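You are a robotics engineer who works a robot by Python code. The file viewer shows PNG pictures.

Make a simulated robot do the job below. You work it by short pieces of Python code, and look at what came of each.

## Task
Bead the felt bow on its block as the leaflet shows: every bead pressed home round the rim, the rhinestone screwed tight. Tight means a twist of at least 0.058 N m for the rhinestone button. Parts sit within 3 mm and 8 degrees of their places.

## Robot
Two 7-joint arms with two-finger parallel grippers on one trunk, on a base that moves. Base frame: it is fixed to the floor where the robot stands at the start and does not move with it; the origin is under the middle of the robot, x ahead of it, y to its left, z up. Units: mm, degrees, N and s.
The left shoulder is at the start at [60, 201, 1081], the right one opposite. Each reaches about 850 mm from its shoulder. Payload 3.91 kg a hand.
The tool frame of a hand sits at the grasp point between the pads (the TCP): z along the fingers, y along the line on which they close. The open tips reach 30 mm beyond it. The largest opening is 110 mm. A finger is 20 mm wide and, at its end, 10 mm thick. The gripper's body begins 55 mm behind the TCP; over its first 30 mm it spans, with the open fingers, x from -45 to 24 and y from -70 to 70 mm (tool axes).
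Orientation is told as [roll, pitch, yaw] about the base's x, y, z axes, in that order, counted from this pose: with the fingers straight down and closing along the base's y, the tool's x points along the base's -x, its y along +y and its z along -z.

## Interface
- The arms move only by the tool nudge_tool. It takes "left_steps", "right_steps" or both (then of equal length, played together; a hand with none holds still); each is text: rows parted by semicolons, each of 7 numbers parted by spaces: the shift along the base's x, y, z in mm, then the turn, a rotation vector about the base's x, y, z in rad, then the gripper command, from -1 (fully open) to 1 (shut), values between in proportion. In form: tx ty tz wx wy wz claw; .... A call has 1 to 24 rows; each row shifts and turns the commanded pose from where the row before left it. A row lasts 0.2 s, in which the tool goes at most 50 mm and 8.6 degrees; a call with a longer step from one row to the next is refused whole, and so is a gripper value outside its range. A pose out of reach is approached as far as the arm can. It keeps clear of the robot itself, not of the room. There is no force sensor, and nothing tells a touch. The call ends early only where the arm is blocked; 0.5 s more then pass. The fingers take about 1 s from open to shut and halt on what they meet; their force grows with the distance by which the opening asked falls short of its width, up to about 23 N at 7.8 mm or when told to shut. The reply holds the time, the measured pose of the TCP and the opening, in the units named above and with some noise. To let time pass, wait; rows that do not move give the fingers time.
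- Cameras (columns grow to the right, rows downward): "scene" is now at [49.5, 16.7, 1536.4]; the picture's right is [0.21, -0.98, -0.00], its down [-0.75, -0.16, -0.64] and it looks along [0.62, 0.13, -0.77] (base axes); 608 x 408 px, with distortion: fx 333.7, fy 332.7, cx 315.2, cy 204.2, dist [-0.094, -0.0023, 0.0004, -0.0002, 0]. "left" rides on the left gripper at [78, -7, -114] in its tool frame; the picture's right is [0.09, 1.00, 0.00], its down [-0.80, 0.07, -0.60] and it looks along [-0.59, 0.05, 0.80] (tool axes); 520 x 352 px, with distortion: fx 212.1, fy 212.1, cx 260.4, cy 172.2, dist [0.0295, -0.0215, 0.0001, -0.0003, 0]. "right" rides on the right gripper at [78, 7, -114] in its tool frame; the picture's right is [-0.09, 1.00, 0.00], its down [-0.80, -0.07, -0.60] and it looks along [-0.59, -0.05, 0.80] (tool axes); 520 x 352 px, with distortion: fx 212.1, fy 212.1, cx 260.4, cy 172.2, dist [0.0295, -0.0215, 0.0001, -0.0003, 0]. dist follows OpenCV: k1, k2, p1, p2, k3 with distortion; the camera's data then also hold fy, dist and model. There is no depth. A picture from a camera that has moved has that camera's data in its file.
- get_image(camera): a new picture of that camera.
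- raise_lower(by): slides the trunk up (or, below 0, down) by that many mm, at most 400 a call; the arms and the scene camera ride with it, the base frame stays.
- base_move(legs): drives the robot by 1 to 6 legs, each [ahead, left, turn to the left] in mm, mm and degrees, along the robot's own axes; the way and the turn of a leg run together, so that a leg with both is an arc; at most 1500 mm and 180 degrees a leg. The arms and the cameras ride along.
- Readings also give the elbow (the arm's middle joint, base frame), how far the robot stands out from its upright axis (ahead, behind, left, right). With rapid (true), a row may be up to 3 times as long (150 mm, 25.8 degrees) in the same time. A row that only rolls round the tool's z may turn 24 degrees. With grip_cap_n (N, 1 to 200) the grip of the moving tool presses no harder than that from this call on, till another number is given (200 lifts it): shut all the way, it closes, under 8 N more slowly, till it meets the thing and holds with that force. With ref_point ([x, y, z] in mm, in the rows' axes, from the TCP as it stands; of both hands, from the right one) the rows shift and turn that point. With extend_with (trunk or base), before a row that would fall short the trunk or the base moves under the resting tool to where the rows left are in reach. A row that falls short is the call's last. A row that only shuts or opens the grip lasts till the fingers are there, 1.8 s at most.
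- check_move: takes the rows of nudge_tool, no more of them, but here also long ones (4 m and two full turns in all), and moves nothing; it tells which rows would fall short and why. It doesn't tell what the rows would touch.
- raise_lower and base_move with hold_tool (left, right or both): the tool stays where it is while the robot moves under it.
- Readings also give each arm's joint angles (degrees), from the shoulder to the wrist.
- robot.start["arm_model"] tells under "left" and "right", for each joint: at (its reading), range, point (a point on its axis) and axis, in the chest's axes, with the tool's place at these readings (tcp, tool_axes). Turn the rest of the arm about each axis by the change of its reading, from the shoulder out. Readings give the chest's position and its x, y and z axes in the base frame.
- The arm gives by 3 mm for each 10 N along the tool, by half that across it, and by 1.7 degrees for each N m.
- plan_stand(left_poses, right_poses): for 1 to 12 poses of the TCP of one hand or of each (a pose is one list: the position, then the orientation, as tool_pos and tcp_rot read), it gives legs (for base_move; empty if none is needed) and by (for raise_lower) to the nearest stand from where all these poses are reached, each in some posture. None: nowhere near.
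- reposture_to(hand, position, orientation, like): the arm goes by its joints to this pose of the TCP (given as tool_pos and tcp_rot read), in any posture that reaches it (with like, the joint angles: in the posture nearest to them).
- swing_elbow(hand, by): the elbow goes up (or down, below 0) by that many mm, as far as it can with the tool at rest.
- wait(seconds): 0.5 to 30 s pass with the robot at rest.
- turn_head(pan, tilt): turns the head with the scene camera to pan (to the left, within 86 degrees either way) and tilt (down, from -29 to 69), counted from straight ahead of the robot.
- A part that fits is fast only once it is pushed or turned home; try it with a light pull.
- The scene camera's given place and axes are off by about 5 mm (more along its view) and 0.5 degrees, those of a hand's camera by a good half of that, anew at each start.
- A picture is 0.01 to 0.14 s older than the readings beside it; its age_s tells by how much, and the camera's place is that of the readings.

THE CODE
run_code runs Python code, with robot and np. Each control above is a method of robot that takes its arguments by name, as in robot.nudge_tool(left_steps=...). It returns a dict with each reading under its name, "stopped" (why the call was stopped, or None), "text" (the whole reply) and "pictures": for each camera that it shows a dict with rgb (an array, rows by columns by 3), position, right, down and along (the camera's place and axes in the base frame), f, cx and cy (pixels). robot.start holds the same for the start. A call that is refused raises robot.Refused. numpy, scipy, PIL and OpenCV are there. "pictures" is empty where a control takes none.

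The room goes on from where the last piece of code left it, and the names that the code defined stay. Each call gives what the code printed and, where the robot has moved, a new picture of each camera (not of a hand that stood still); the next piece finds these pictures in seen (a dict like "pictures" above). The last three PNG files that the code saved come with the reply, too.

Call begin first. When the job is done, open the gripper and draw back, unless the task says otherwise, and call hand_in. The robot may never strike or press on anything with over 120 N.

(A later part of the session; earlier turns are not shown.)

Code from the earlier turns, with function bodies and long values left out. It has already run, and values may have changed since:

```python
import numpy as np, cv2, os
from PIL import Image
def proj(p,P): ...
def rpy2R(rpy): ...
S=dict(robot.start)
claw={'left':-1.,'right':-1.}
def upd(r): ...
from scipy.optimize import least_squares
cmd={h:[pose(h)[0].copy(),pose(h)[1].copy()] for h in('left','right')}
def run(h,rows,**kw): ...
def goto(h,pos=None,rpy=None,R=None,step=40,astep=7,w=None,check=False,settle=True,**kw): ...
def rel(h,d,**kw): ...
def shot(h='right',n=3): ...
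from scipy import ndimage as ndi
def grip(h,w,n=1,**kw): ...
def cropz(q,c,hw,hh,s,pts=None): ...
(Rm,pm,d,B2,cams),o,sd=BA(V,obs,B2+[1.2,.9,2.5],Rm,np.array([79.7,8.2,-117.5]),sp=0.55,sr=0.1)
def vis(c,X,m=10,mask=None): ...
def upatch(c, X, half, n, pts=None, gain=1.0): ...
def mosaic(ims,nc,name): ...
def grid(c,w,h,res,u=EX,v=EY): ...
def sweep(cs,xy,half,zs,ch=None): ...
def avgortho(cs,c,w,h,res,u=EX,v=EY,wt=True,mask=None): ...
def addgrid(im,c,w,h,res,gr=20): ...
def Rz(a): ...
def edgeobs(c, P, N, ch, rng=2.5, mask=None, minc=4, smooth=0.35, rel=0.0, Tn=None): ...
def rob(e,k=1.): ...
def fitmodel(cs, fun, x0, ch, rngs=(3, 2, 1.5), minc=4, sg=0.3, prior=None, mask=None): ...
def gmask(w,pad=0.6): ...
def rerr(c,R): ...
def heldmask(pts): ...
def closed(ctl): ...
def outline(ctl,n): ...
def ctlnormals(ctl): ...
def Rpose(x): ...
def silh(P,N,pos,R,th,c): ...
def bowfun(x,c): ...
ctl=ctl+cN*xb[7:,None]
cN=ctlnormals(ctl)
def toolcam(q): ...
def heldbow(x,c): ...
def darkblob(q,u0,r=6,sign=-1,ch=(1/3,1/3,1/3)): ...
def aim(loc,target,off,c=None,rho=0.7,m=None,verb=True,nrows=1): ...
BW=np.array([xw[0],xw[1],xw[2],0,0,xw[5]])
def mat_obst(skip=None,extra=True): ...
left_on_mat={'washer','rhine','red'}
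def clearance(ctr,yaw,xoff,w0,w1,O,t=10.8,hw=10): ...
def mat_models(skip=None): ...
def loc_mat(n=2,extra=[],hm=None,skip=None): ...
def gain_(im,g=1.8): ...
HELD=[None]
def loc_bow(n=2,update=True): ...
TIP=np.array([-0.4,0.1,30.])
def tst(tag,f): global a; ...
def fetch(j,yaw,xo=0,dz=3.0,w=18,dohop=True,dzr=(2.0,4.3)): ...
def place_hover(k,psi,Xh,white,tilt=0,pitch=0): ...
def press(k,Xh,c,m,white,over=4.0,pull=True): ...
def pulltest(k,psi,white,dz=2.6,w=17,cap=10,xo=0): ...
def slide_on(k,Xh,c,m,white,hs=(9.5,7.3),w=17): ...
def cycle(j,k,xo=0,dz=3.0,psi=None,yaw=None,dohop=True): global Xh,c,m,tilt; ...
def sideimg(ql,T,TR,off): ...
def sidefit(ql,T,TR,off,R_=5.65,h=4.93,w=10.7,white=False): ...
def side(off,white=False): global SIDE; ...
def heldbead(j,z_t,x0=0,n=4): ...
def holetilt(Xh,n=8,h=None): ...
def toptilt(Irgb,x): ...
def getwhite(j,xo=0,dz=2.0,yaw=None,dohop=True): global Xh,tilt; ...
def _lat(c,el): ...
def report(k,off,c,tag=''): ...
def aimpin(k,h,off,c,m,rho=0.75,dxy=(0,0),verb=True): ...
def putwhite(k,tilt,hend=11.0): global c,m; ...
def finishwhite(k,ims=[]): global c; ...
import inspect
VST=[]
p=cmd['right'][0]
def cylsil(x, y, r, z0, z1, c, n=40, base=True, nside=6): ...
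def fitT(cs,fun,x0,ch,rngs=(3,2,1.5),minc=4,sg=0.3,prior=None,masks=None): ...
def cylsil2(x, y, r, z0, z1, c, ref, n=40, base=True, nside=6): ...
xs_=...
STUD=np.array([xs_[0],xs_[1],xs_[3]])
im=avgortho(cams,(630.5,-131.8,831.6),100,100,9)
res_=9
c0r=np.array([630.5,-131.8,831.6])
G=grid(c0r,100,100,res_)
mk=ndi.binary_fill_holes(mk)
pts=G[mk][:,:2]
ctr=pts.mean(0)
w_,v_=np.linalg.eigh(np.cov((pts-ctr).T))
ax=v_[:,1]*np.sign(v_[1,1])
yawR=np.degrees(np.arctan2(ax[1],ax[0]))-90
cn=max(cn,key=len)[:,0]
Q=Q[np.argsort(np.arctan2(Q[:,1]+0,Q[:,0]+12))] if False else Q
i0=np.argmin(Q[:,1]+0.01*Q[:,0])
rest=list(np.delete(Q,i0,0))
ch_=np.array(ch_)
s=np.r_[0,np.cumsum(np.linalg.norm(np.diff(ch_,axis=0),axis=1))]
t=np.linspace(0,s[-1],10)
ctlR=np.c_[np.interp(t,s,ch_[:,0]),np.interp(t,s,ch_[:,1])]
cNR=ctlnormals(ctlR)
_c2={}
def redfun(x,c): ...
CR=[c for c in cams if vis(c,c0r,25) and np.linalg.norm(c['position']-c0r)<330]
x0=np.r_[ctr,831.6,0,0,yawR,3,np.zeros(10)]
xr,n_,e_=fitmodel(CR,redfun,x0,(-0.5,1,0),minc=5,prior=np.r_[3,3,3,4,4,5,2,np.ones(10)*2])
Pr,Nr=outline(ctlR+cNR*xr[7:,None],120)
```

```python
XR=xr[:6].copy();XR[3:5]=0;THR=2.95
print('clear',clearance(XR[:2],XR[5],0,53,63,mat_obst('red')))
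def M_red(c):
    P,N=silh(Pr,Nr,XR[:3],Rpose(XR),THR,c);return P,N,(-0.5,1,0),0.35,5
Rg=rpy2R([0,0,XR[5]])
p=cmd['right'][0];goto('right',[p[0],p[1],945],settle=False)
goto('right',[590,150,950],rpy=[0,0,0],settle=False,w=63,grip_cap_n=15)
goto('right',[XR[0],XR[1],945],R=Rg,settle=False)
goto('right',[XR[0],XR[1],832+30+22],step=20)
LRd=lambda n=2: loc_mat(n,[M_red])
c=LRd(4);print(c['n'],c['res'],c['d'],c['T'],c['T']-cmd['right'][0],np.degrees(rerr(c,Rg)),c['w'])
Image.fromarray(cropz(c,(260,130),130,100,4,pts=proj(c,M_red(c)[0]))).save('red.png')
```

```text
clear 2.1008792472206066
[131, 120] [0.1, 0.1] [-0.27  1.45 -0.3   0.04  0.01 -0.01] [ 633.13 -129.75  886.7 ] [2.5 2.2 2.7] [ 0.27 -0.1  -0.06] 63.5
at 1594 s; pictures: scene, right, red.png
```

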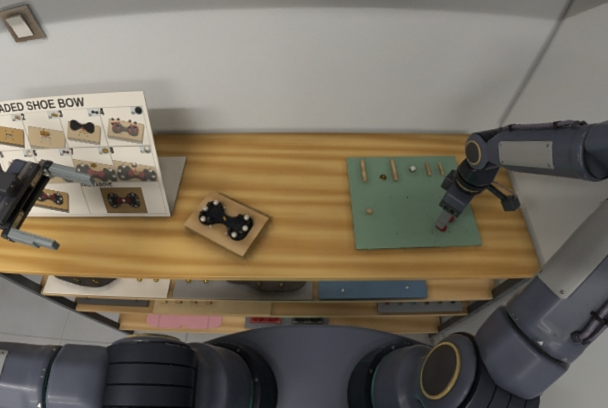

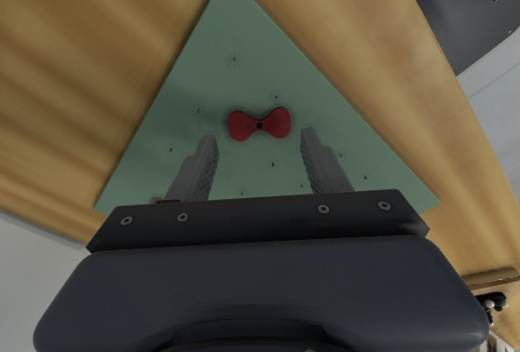

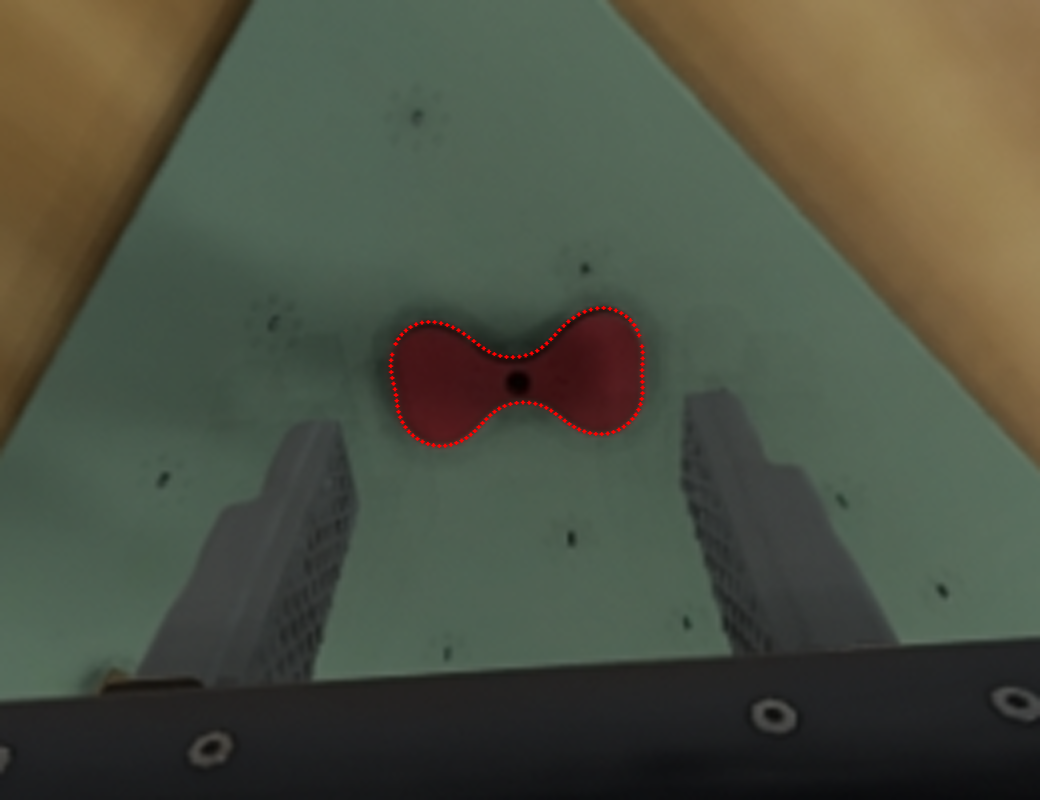

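```python
grip('right',60,grip_cap_n=15)
c=LRd();m=(c['T']-cmd['right'][0])*0.8
for h in (12,6,2.5):
    c=aim(LRd,[XR[0],XR[1],828.8+h],TIP,c,m=m,rho=0.75);m=0.5*(m+c['T']-cmd['right'][0])
print(np.degrees(rerr(c,Rg)))
Image.fromarray(cropz(c,(260,140),100,60,5,pts=proj(c,M_red(c)[0][::2]))).save('red.png')
```

```text
aim [ 630.63 -131.95  840.8 ] d [ -2.25  -2.04 -15.41] -> pos-target [ 0.1   0.28 -0.23] true-cmd [2.28 2.12 1.99] [134, 120] [0.11, 0.1] w 59.5
aim [ 630.63 -131.95  834.8 ] d [-0.04 -0.2  -5.76] -> pos-target [ 0.04 -0.14 -0.8 ] true-cmd [2.27 1.91 1.18] [135, 117] [0.1, 0.1] w 59.5
aim [ 630.63 -131.95  831.3 ] d [-0.01  0.15 -2.8 ] -> pos-target [-0.26 -1.09  0.2 ] true-cmd [1.98 0.8  1.47] [136, 113] [0.11, 0.1] w 59.5
[ 0.35 -0.16 -0.04]
at 1599 s; pictures: scene, right, red.png
```

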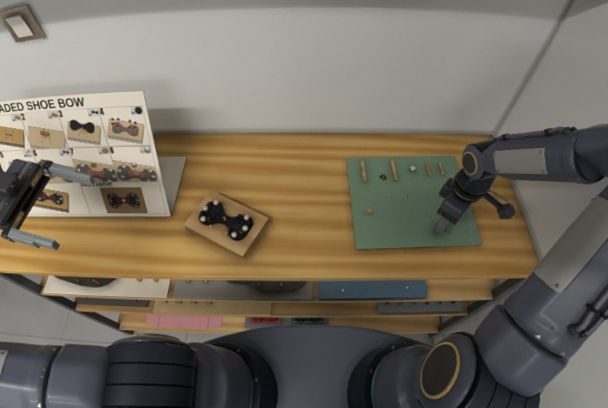

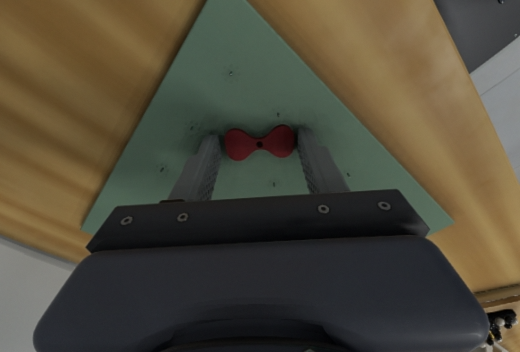

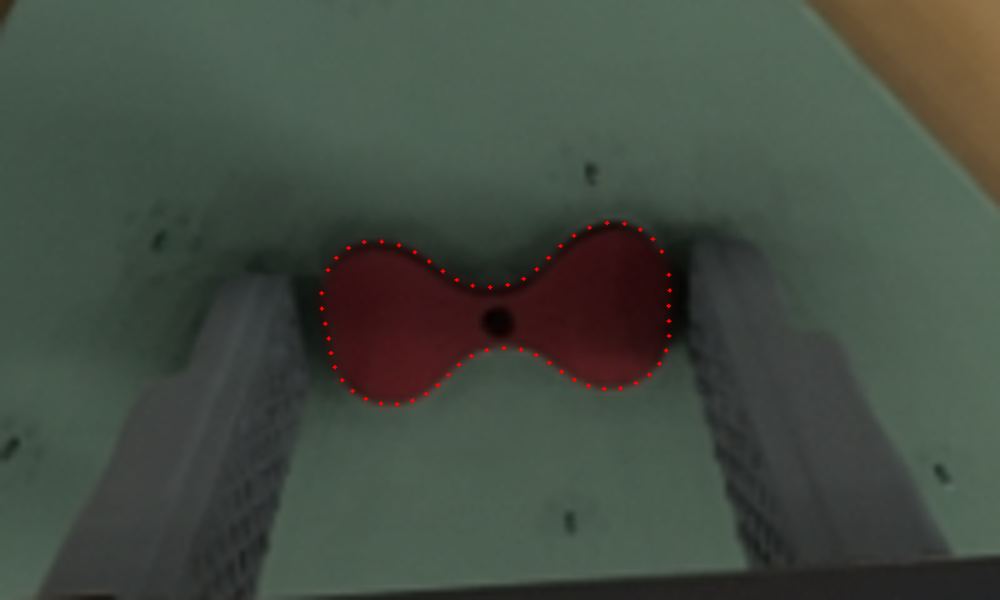

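```python
for i in range(4):
    c=aim(LRd,[XR[0],XR[1],829.45],TIP,c,m=m,rho=0.75);m=0.5*(m+c['T']-cmd['right'][0])
    if abs(c['err'][2])<0.45 and np.abs(c['err'][:2]).max()<1.0: break
print('w',grip('right',0,grip_cap_n=4));upd(robot.wait(seconds=0.5));print(S['right_width'])
print('w',grip('right',0,grip_cap_n=10))
c=LRd();print(c['T']+c['TR']@TIP,c['n'],c['res'])
rel('right',[0,0,14],step=5)
q=shot(n=4);tc=toolcam(q)
# red bow's pose in the tool frame
RBT=np.diag([-1.,1,-1])
def heldred(x,c): return silh(Pr,Nr,x[:3],Rpose(x)@RBT,THR,c)
hr,n_,e_=fitmodel([tc],heldred,np.array([-0.4,0.1,27.5,0,0,0]),(-0.5,1,0),minc=5,mask=gmask(q['w']),prior=np.array([2,2,2,5,5,5]));print(hr,n_,e_,q['w'])
Image.fromarray(gain_(cropz(q,(260,140),100,60,5,pts=proj(tc,heldred(hr,tc)[0][::2])),1.4)).save('red.png')
```

```text
aim [ 630.63 -131.95  829.45] d [ 0.24  0.95 -2.06] -> pos-target [-0.69  0.42 -0.3 ] true-cmd [1.32 1.36 1.18] [136, 107] [0.11, 0.1] w 59.5
w 53.9
53.9
w 53.5
[ 630.46 -131.52  828.63] [136, 91] [0.25, 0.2]
[ 0.03  0.49 26.39  4.01 -0.44  2.24] 88 0.15733904541963764 53.5
at 1605 s; pictures: scene, right, red.png
```

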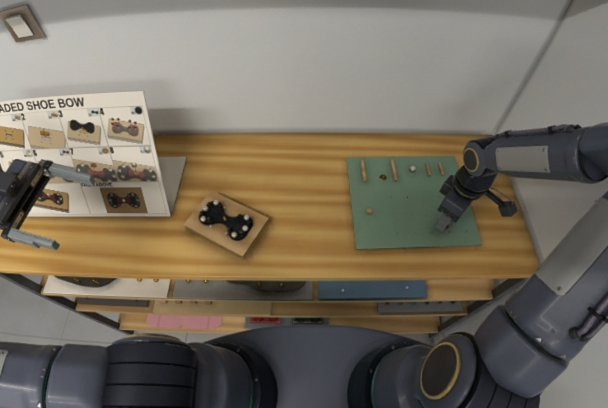

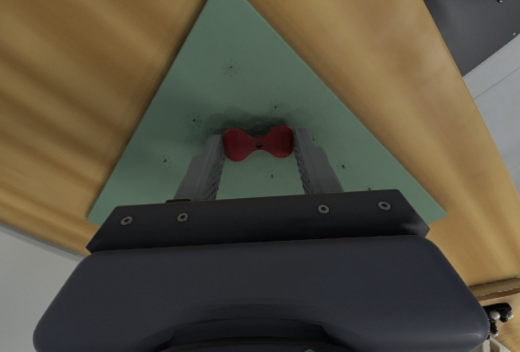

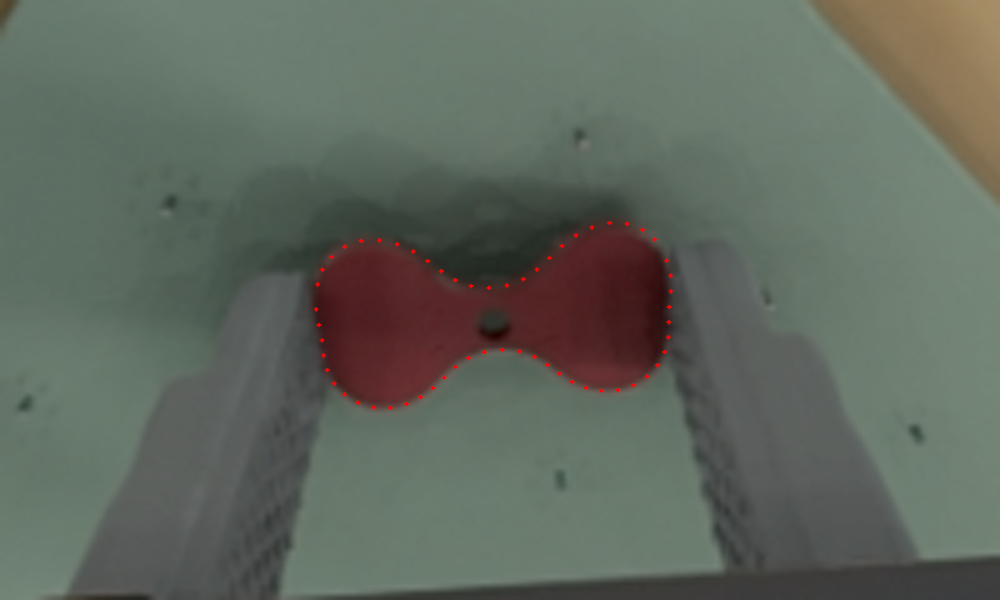

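```python
p=cmd['right'][0];goto('right',[p[0],p[1],945],step=20)
qa=shot(n=6)
goto('right',[640,-40,945],rpy=[0,0,10],step=25)
qb=shot(n=6)
goto('right',[600,200,945],rpy=[0,0,-18.9],step=25)
qc=shot(n=6)
ims=[]
for q,chn in((qa,(-0.7,1,0)),(qb,(-0.7,1,0)),(qc,(-0.3,1,0))):
    tc=toolcam(q)
    h_,n_,e_=fitmodel([tc],heldred,np.array([-0.4,0.1,26.8,0,0,0]),chn,minc=4,mask=gmask(q['w']+2),prior=np.array([2,2,1,2,2,3]));print(h_,n_,e_,q['w'])
    ims.append(gain_(cropz(q,(260,143),50,28,10,pts=proj(tc,np.r_[heldred(h_,tc)[0][::2],h_[:3]+2.6*np.c_[np.cos(np.arange(12)*np.pi/6),np.sin(np.arange(12)*np.pi/6),np.zeros(12)]])),1.4))
mosaic(ims[1:],1,'red.png')
```

```text
[ 0.02  0.04 26.45  1.32 -0.12  0.4 ] 95 0.09638003032322609 53.5
[ 0.17  0.09 26.12  1.44  0.33  0.45] 94 0.0924028908403509 53.5
[ 0.25  0.05 26.    1.16 -0.35  0.28] 94 0.0946460098737765 53.5
at 1612 s; pictures: scene, right, red.png
```

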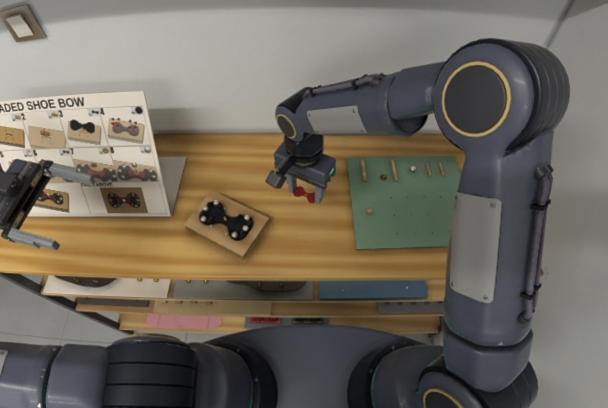

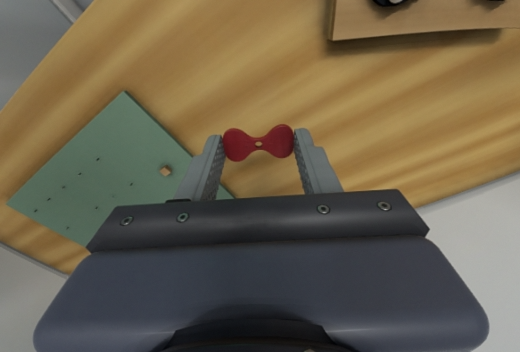

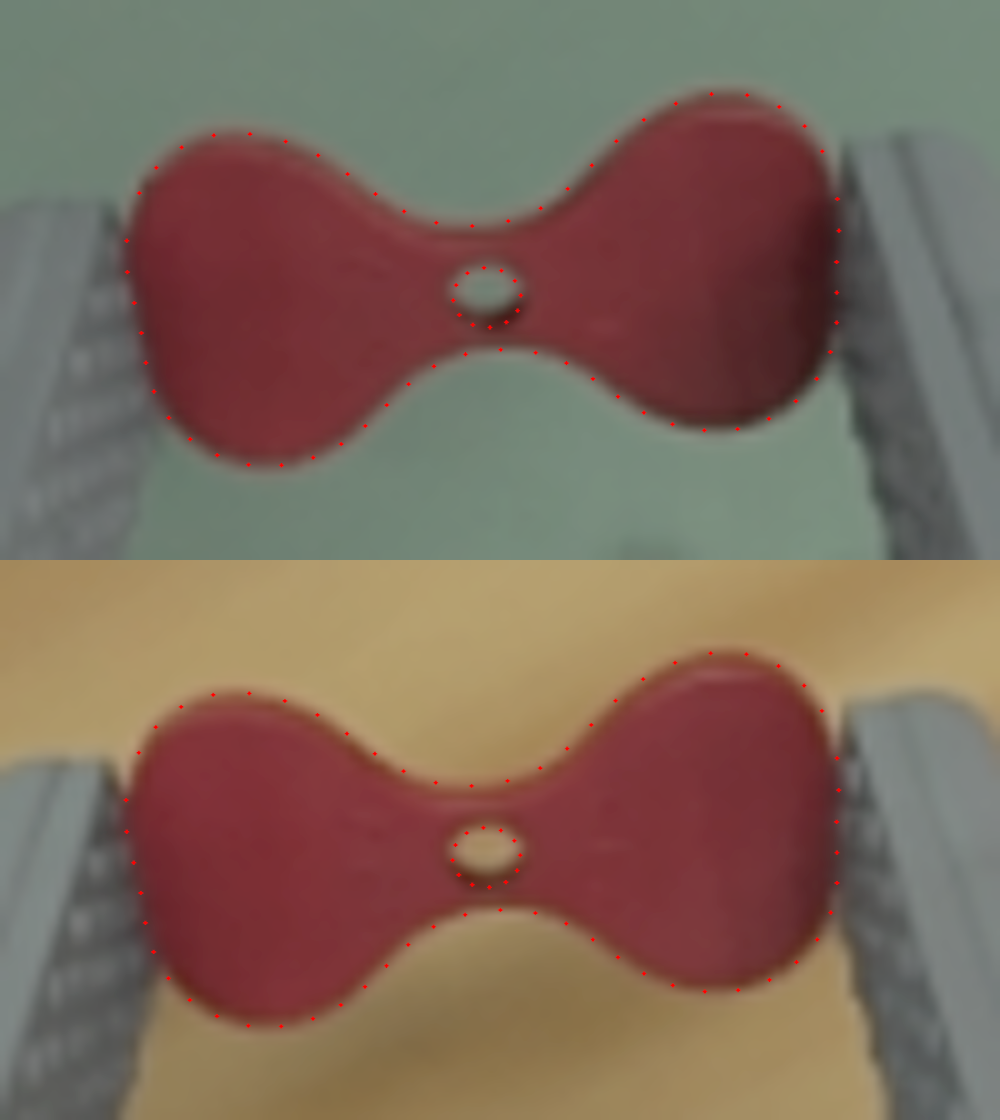

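```python
if 'gmask0' not in globals(): gmask0=gmask
XM=[None]
def gmask(w,pad=0.6):
    m=gmask0(w,pad);return m if XM[0] is None else m|XM[0]
left_on_mat=[k for k in left_on_mat if k!='red'] if isinstance(left_on_mat,list) else left_on_mat-{'red'}
hr=np.array([-0.1,0.05,26.6,1.0,0,0.4]);offR=np.array([-0.1,0.05,29.6])
Pm=(Pr+Nr*1.5)@(Rpose(hr)@RBT).T+hr[:3];XM[0]=heldmask(np.r_[Pm,Pm+[0,0,3]]);HELD[0]=None
Rp=rpy2R([0,0,BW[5]])
goto('right',[STUD[0],STUD[1],945],R=Rp,settle=False);goto('right',[STUD[0],STUD[1],864+16+29.6],step=20)
c=loc_bow();m=(c['T']-cmd['right'][0])*0.8
for h in (8,3):
    c=aim(loc_bow,[STUD[0],STUD[1],864+h],offR,c,m=m,rho=0.75);m=0.5*(m+c['T']-cmd['right'][0])
print(np.degrees(rerr(c,Rp)),BW)
def showstud(c,name='red.png',hw=50,hh=32,s=10):
    Image.fromarray(gain_(cropz(c,(260,140),hw,hh,s,pts=proj(c,[[STUD[0],STUD[1],864],[STUD[0],STUD[1],851.7]])),1.4)).save(name)
showstud(c)
```

```text
aim [544.95 382.14 872.  ] d [-1.32 -3.46 -7.81] -> pos-target [ 0.16 -0.58 -0.36] true-cmd [ 1.47  2.82 -0.56] [81, 148] [0.1, 0.1] w 53.5
aim [544.95 382.14 867.  ] d [-0.12  0.57 -4.68] -> pos-target [ 0.26 -1.61  0.74] true-cmd [1.69 1.23 0.23] [79, 147] [0.09, 0.11] w 53.5
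[-0.07 -0.19  0.06] [545.67 381.95 851.68   0.     0.   -18.77]
at 1617 s; pictures: scene, right, red.png
```

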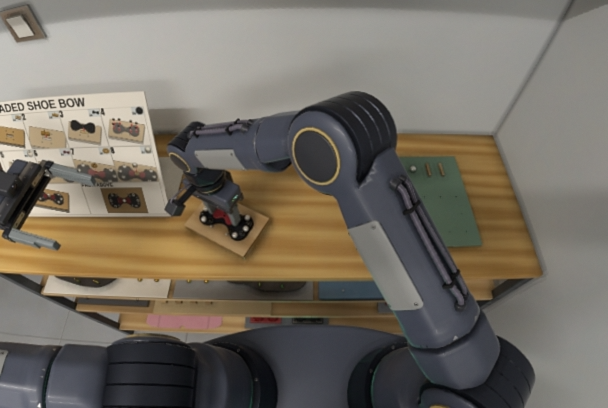

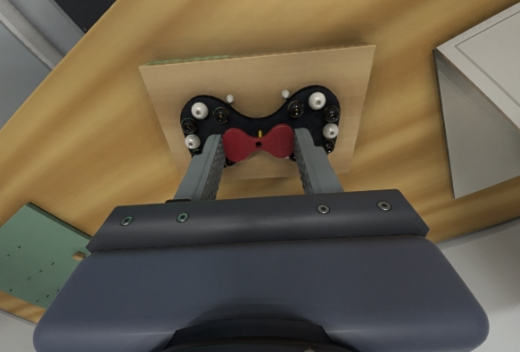

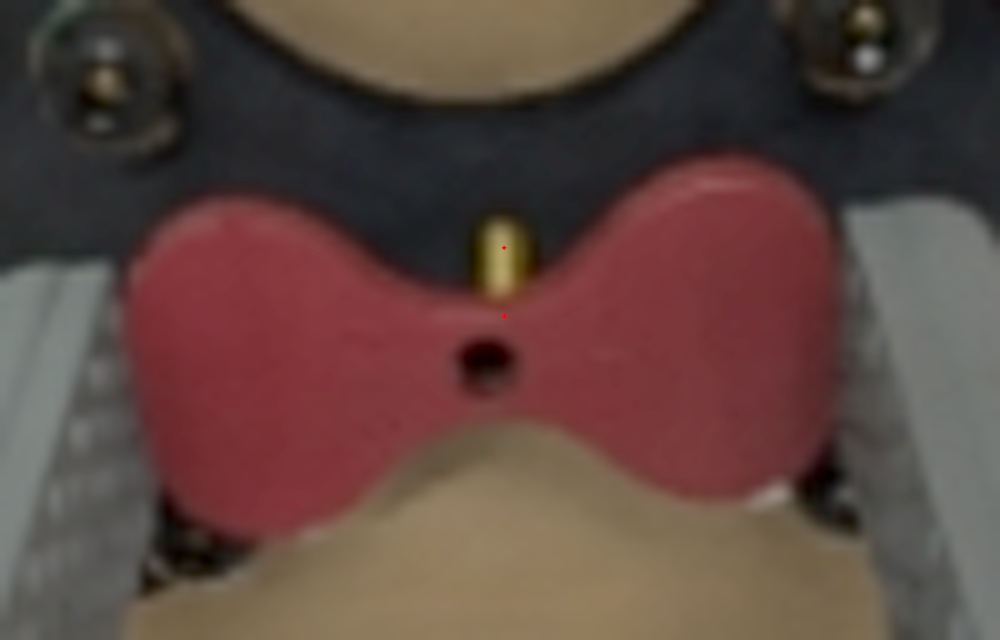

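```python
for i in range(6):
    c=aim(loc_bow,[STUD[0],STUD[1],865.4],offR,c,m=m,rho=0.75);m=0.6*m+0.4*(c['T']-cmd['right'][0])
    if np.linalg.norm(c['err'][:2])<0.5: break
mz=m[2]
c=aim(loc_bow,[STUD[0],STUD[1],862.6],offR,c,m=m,rho=0.75)
showstud(c)
```

```text
aim [544.95 382.14 865.4 ] d [-0.21  1.41 -2.27] -> pos-target [0.31 0.92 0.17] true-cmd [1.95 2.35 0.33] [78, 148] [0.1, 0.11] w 53.5
aim [544.95 382.14 865.4 ] d [-0.24 -0.87 -0.11] -> pos-target [ 0.46 -0.15  0.45] true-cmd [2.34 2.16 0.72] [83, 146] [0.1, 0.11] w 53.5
aim [544.95 382.14 862.6 ] d [-0.36  0.15 -3.15] -> pos-target [-0.81  0.64 -0.77] true-cmd [ 1.44  2.79 -0.15] [80, 145] [0.1, 0.11] w 53.5
at 1620 s; pictures: scene, right, red.png
```

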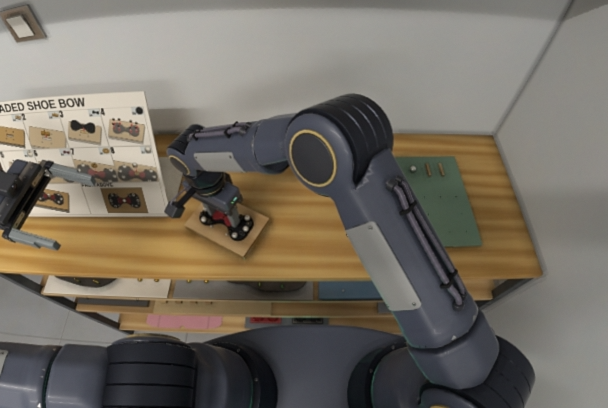

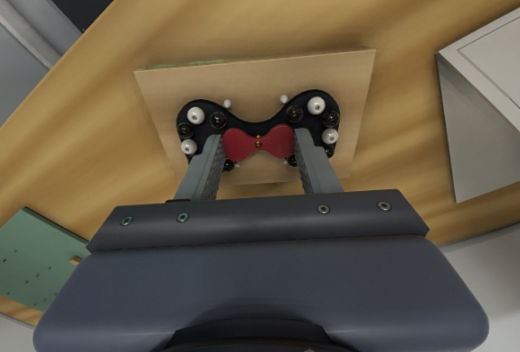

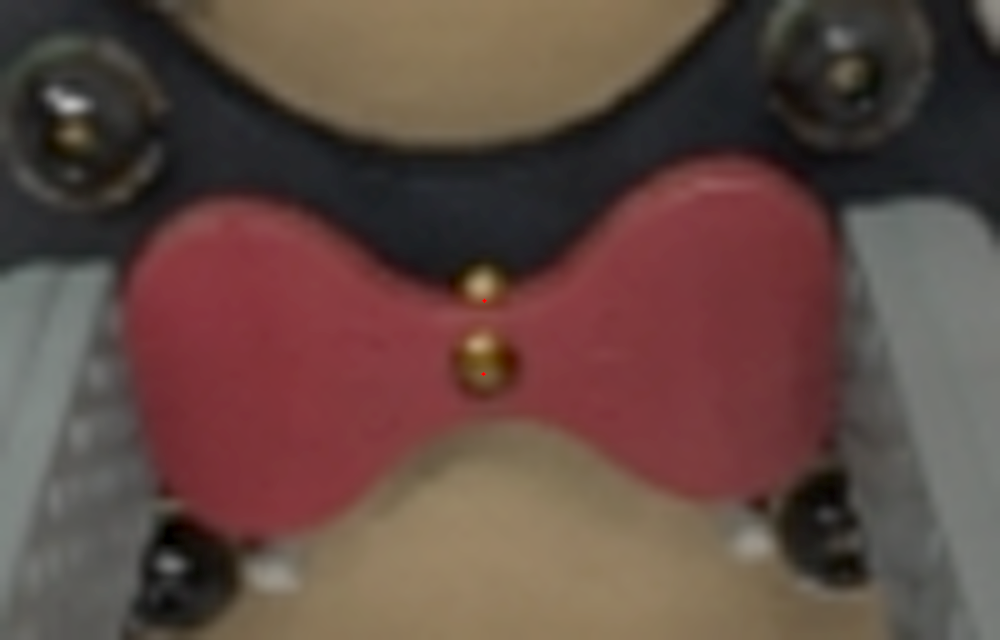

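```python
for z in (858,854.5,852.3):
    c=aim(loc_bow,[STUD[0],STUD[1],z],offR,c,m=m,rho=0.75);m=0.6*m+0.4*(c['T']-cmd['right'][0])
print(np.degrees(rerr(c,Rp)),BW)
showstud(c)
```

```text
aim [544.95 382.14 858.  ] d [ 0.69 -0.48 -3.95] -> pos-target [-0.73 -0.31  0.28] true-cmd [0.84 2.33 0.25] [73, 147] [0.1, 0.13] w 53.5
aim [544.95 382.14 854.5 ] d [ 0.57  0.34 -3.79] -> pos-target [ 0.18 -0.22 -0.06] true-cmd [1.18 2.07 0.2 ] [72, 149] [0.1, 0.11] w 53.5
aim [544.95 382.14 852.3 ] d [-0.23  0.2  -2.15] -> pos-target [ 1.09 -0.12  0.32] true-cmd [2.31 1.99 0.54] [75, 149] [0.1, 0.11] w 53.5
[-0.08 -0.19  0.07] [545.41 382.12 851.68   0.     0.   -18.73]
at 1624 s; pictures: scene, right, red.png
```

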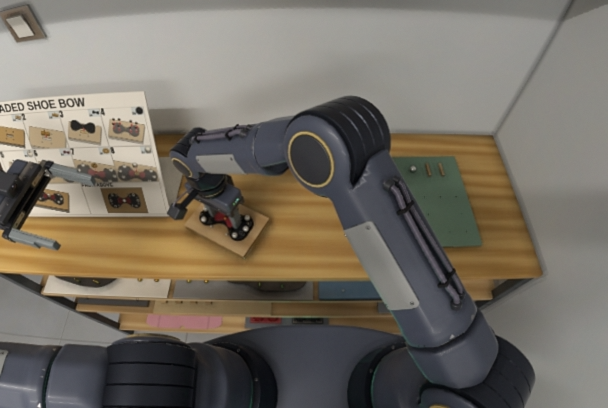

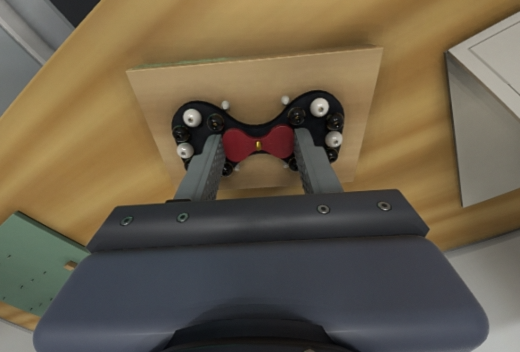

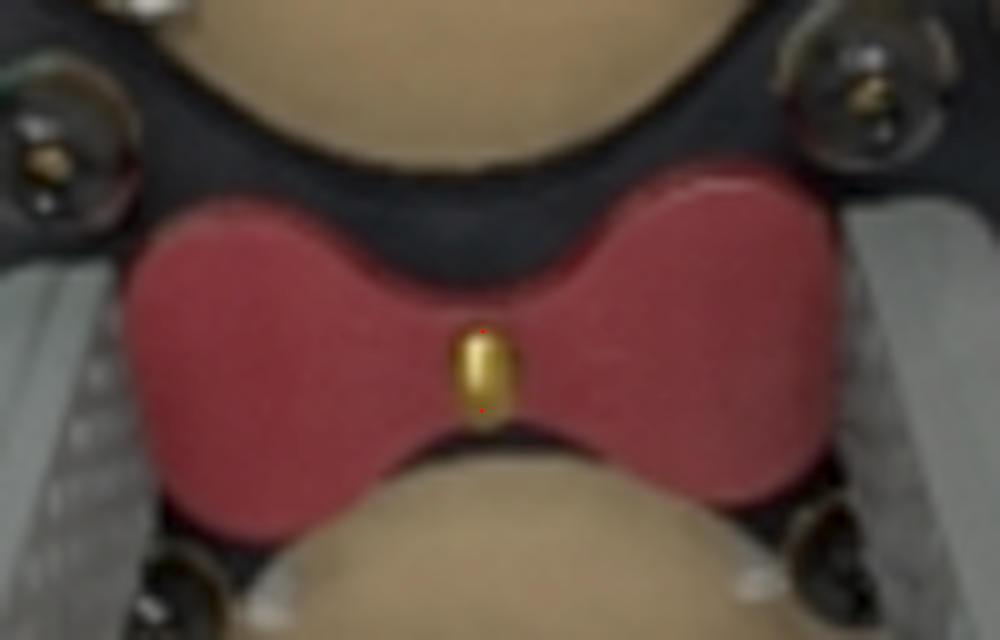

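```python
c=aim(loc_bow,[STUD[0],STUD[1],851.9],offR,c,m=m,rho=0.75)
grip('right',60);rel('right',[0,0,26],step=8);XM[0]=None
def redmask_world(c,z=854.7,yaw=None,ctr=None):
    yaw=BW[5] if yaw is None else yaw;ctr=STUD[:2] if ctr is None else ctr
    Pm=(Pr+Nr*1.5)@Rz(yaw).T+[ctr[0],ctr[1],z];mm=np.zeros((352,520),np.uint8)
    for dz in (0,-3): cv2.fillPoly(mm,[(proj(c,Pm+[0,0,dz])*16).round().astype(np.int32)],1,8,4)
    return mm.astype(bool)
VR=[]
goto('right',[cmd['right'][0][0],cmd['right'][0][1],912])
for yaw in (-19,20,60):
    R=rpy2R([0,0,yaw]);P=np.array([STUD[0],STUD[1],912])-R@np.array([12,0,0])
    goto('right',P,R=R);c=loc_bow(n=4);VR.append(c);print(yaw,c['n'],c['res'],BW[[0,1,5]])
redch=(-1,0.7,0.3)
def redw(x,c): return silh(Pr,Nr,x[:3],Rpose(x),THR,c)
RW,n_,e_=fitmodel(VR,redw,np.array([STUD[0],STUD[1],854.7,0,0,BW[5]]),(-1,0,0),minc=4,prior=np.array([2,2,2,4,4,5]));print(RW,n_,e_)
xs_,n_,e_=fitT(VR,lambda x,c:cylsil2(x[0],x[1],x[2],x[4],x[3],c,(545,382),n=24),[*STUD[:2],2.1,863.4,855.5],(0,-1,0),prior=np.array([2,2,.1,1,1]));print(xs_,n_,e_)
mosaic([upatch(c,[545,382.2,855],36,450,pts=np.r_[redw(RW,c)[0][::3],cylsil2(xs_[0],xs_[1],xs_[2],xs_[4],xs_[3],c,(545,382),n=12,nside=2)[0]],gain=1.5) for c in VR],3,'red.png')
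```

```text
aim [544.95 382.14 851.9 ] d [-0.95  0.09 -0.68] -> pos-target [ 0.16 -0.21  0.4 ] true-cmd [2.29 1.83 0.9 ] [75, 148] [0.09, 0.12] w 53.5
-19 [112, 150] [0.12, 0.13] [545.06 383.22 -18.77]
20 [110, 136] [0.11, 0.1] [545.1  383.12 -18.9 ]
60 [104, 110] [0.1, 0.1] [545.02 383.19 -18.98]
[545.09 383.17 856.71  -0.33   2.42 -19.4 ] 360 0.11761475812877861
[544.42 382.9    1.88 863.82 855.97] 108 0.099
at 1635 s; pictures: scene, right, red.png
```

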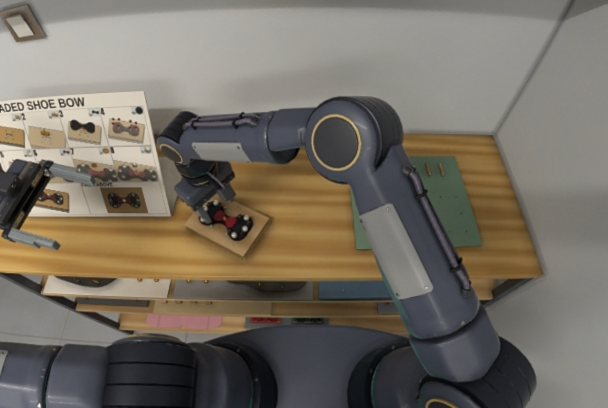

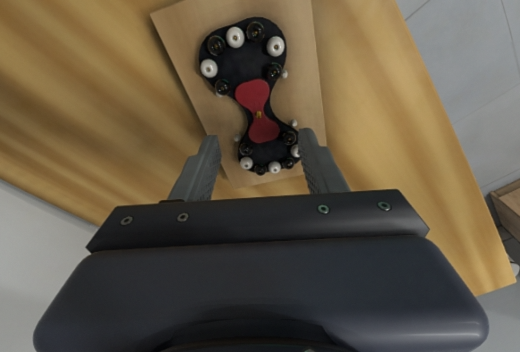

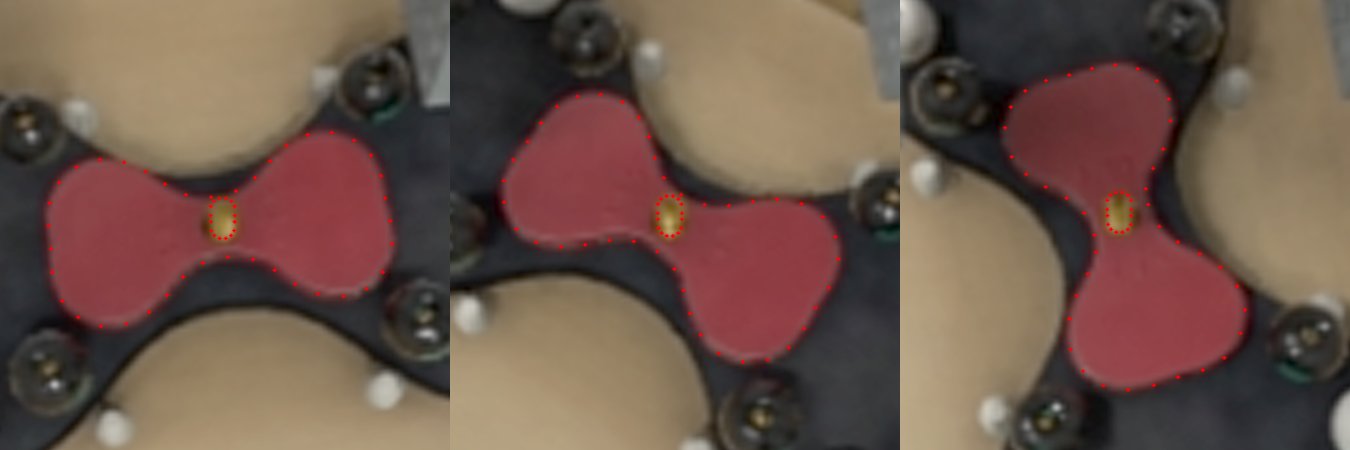

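```python
for yaw in (105,150):
    R=rpy2R([0,0,yaw]);P=np.array([STUD[0],STUD[1],912])-R@np.array([12,0,0])
    goto('right',P,R=R,w=40);c=loc_bow(n=4);VR.append(c);print(yaw,c['n'],c['res'],BW[[0,1,5]])
def redw2(x,c): return silh(Pr+Nr*x[7],Nr,x[:3],Rpose(x),x[6],c)
for chn in ((-1,0,0),(-1,0.7,0.3)):
    x_,n_,e_=fitmodel(VR,redw2,np.array([545,383,854.7,0,0,BW[5],2,0]),chn,minc=4,prior=np.array([2,2,3,4,4,5,3,.5]));print(x_,n_,e_)
xs_,n_,e_=fitT(VR,lambda x,c:cylsil2(x[0],x[1],x[2],x[4],x[3],c,(545,382),n=24),[*STUD[:2],2.0,863.6,855.5],(0,-1,0),prior=np.array([2,2,.1,1,1]));print(xs_,n_,e_)
for xy in ((0,16),(0,-16)):
    print(sweep(VR,(BW[:3]+Rpose(BW)@np.r_[xy,0])[:2],15,np.arange(851,860,0.25),ch=(1,-0.7,-0.3)))
mosaic([upatch(c,[545,382.2,855],36,450,gain=1.7) for c in VR],3,'red.png')
```

```text
105 [122, 122] [0.1, 0.1] [544.84 383.12 -18.88]
150 [113, 151] [0.11, 0.36] [543.86 383.43 -18.87]
[544.83 383.2  856.07   0.18  -1.45 -19.12  -0.18   0.18] 600 0.16942486426178702
[544.86 383.19 856.6   -0.11   0.15 -19.18   1.36   0.15] 600 0.18643564132811047
[544.28 382.85   1.87 864.27 856.28] 180 0.184
(5, np.float64(856.5), np.float32(0.982))
(5, np.float64(856.5), np.float32(0.982))
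at 1640 s; pictures: scene, right, red.png
```

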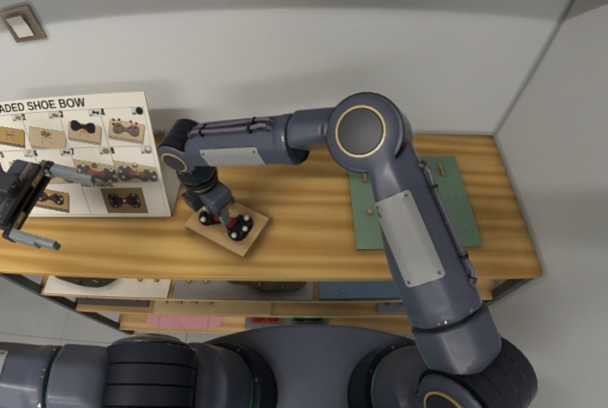

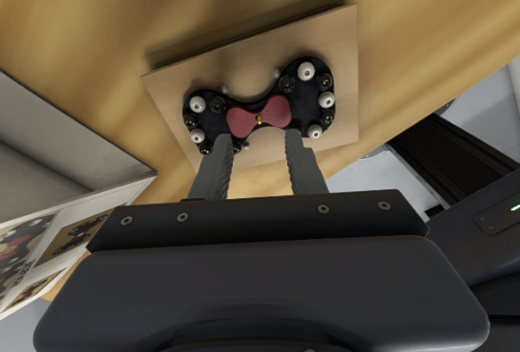

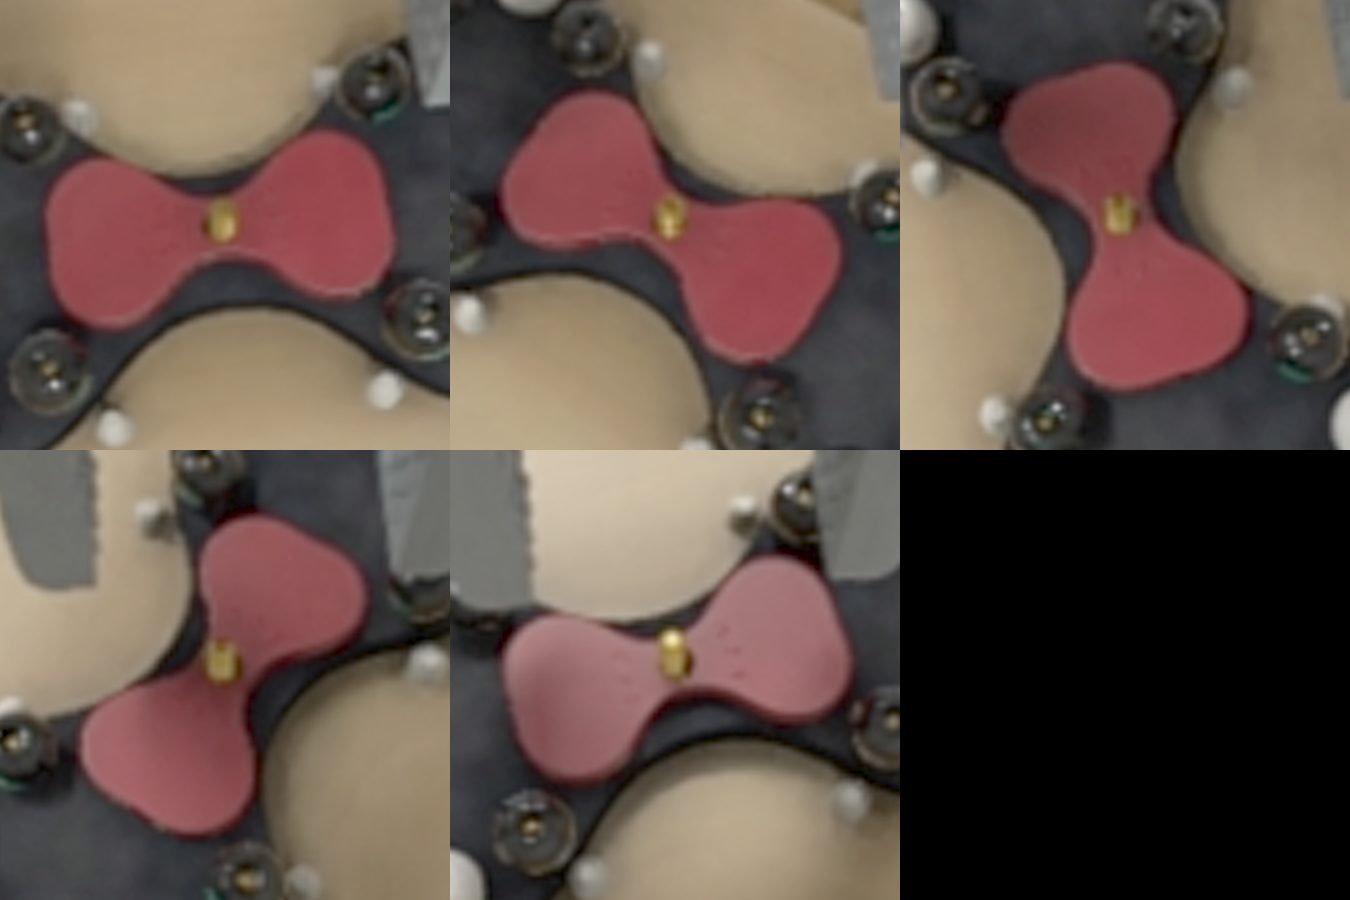

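```python
STUD[:2]=xs_[:2]
goto('right',[STUD[0],STUD[1],915],rpy=[0,0,70],settle=False)
Rp=rpy2R([0,0,-19]);goto('right',[STUD[0],STUD[1],915],R=Rp,w=22)
for i in range(3): c=loc_bow()
print(BW)
def touch(z0,steps,over=2.5,off=TIP,xy=None,loc=None):
    loc=loc_bow if loc is None else loc;xy=STUD[:2] if xy is None else xy
    c=loc();m=(c['T']-cmd['right'][0])*0.8
    for h in (12,6,3):
        c=aim(loc,[xy[0],xy[1],z0+h],off,c,m=m,rho=0.75,verb=False);m=0.5*(m+c['T']-cmd['right'][0])
    out=[]
    for s in steps:
        run('right',[[0,0,-s,0,0,0,claw['right']]]);upd(robot.wait(seconds=0.5));c=loc();f=(c['T']-cmd['right'][0])[2]-m[2]
        out.append((f,(c['T']+c['TR']@off)[2],*(c['T']+c['TR']@off)[:2]))
        if f>over: break
    print(np.array(out).T);return c,f
goto('right',[STUD[0],STUD[1],905])
c,f=touch(855,(1.5,1.5,1.2,1.2,1.2,1.2));showstud(c,'a.png')
rel('right',[0,0,f+18],step=6);grip('right',63)
c,f=touch(852,(1.5,1.5,1.2,1.2,1.2,1.2));showstud(c,'b.png')
rel('right',[0,0,f+25],step=6);c=loc_bow();print(BW)
```

```text
[545.05 383.4  851.68   0.     0.   -18.87]
[[  0.66   1.23   1.4    2.51]
 [857.86 856.93 855.9  855.81]
 [544.25 544.15 544.04 544.06]
 [383.81 383.7  383.78 383.85]]
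[[  0.31   0.65   1.36   2.55]
 [853.53 852.37 851.88 851.87]
 [542.49 542.4  542.92 542.95]
 [382.1  382.06 382.35 382.18]]
[545.29 382.85 851.68   0.     0.   -19.16]
at 1666 s; pictures: scene, right, a.png, b.png
```

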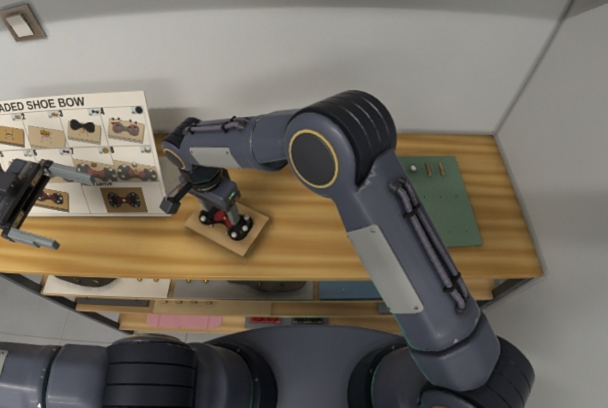

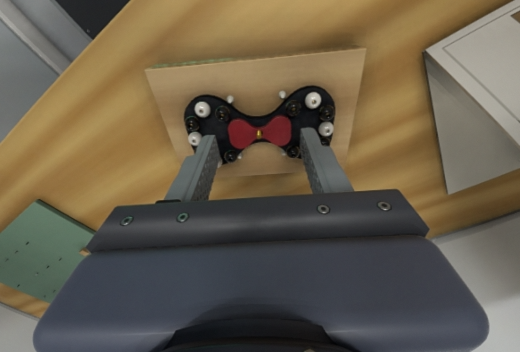

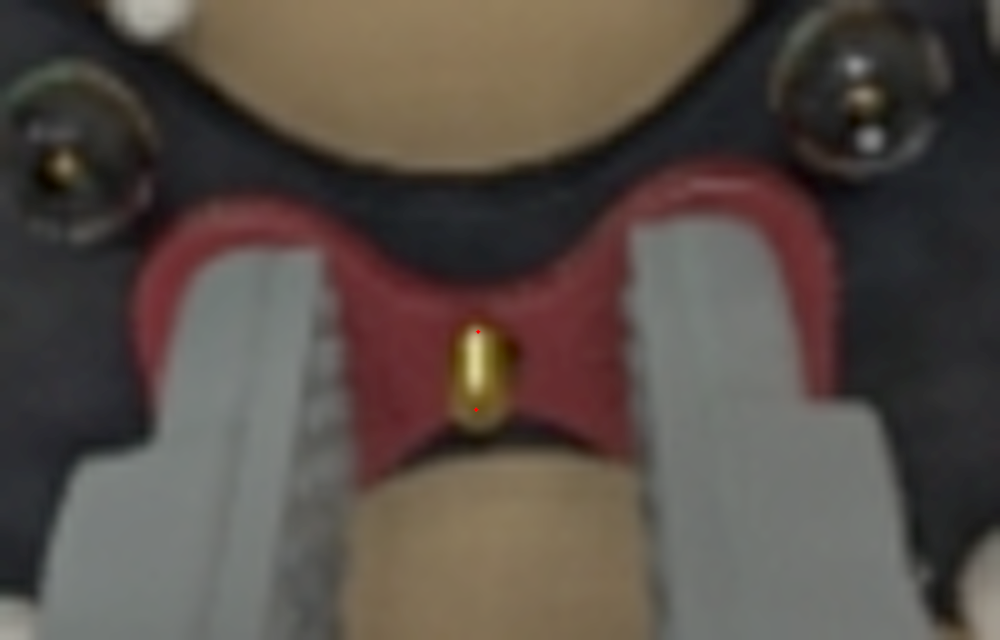

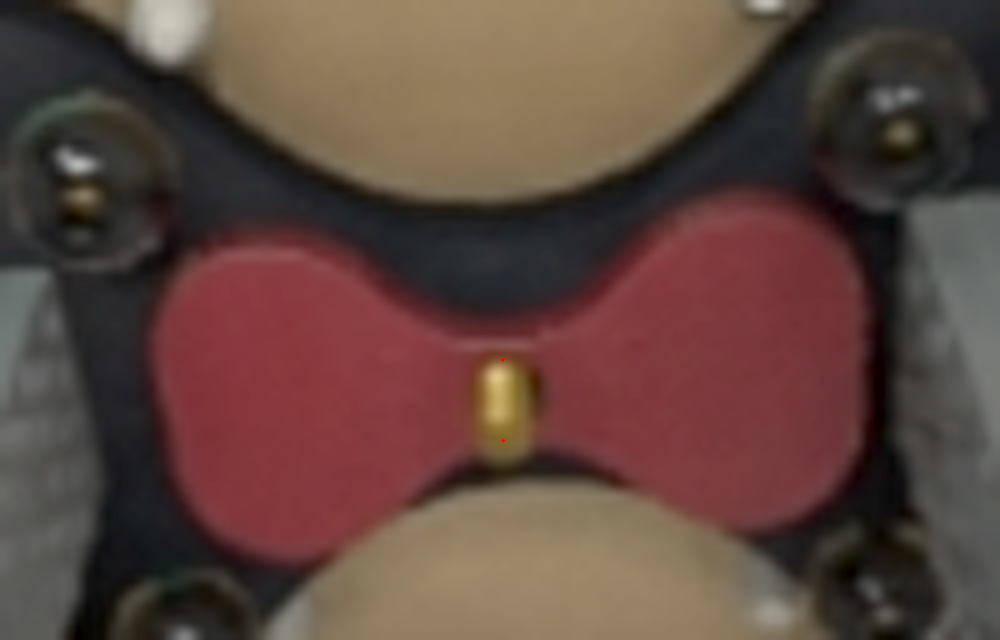

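```python
REDZ=855.85
p=cmd['right'][0];goto('right',[p[0],p[1],940],settle=False)
goto('right',[700,60,940],rpy=[0,0,0],w=30,settle=False)
VWa=[];VRh=[]
for yaw in (-50,0,50,100):
    R=rpy2R([0,0,yaw]);P=np.array([740,22,885])-R@np.array([10,0,0])
    goto('right',P,R=R);c=loc_mat(4);VWa.append(c);print(yaw,c['n'],c['res'],c['d'])
for yaw in (100,50,0,-50):
    R=rpy2R([0,0,yaw]);P=np.array([779.5,-53,888])-R@np.array([10,0,0])
    goto('right',P,R=R);c=loc_mat(4);VRh.append(c);print(yaw,c['n'],c['res'],c['d'])
mosaic([upatch(c,[740,22,830],14,330,gain=1.6) for c in VWa]+[upatch(c,[779.5,-53,835],14,330,gain=1.3) for c in VRh],4,'wr.png')
```

```text
-50 [83, 150] [0.2, 0.19] [ 0.37 -0.04  0.52  0.05 -0.   -0.12]
0 [81, 259] [0.19, 0.1] [ 0.99 -1.14  0.23  0.04 -0.01  0.07]
50 [95, 267] [0.11, 0.1] [-0.51 -0.73 -0.47  0.02 -0.01 -0.12]
100 [100, 176] [0.2, 0.1] [-0.75 -0.48  1.02  0.07 -0.03 -0.06]
100 [69, 112] [0.11, 0.1] [-0.36 -0.22  0.46  0.03 -0.04  0.  ]
50 [79, 258] [0.1, 0.1] [ 0.67 -0.24  0.37  0.03  0.02 -0.01]
0 [112, 312] [0.1, 0.1] [ 0.16 -0.44 -0.5   0.04  0.   -0.11]
-50 [76, 130] [0.1, 0.2] [-0.19 -0.6  -0.04 -0.01 -0.01 -0.02]
at 1688 s; pictures: scene, right, wr.png
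```

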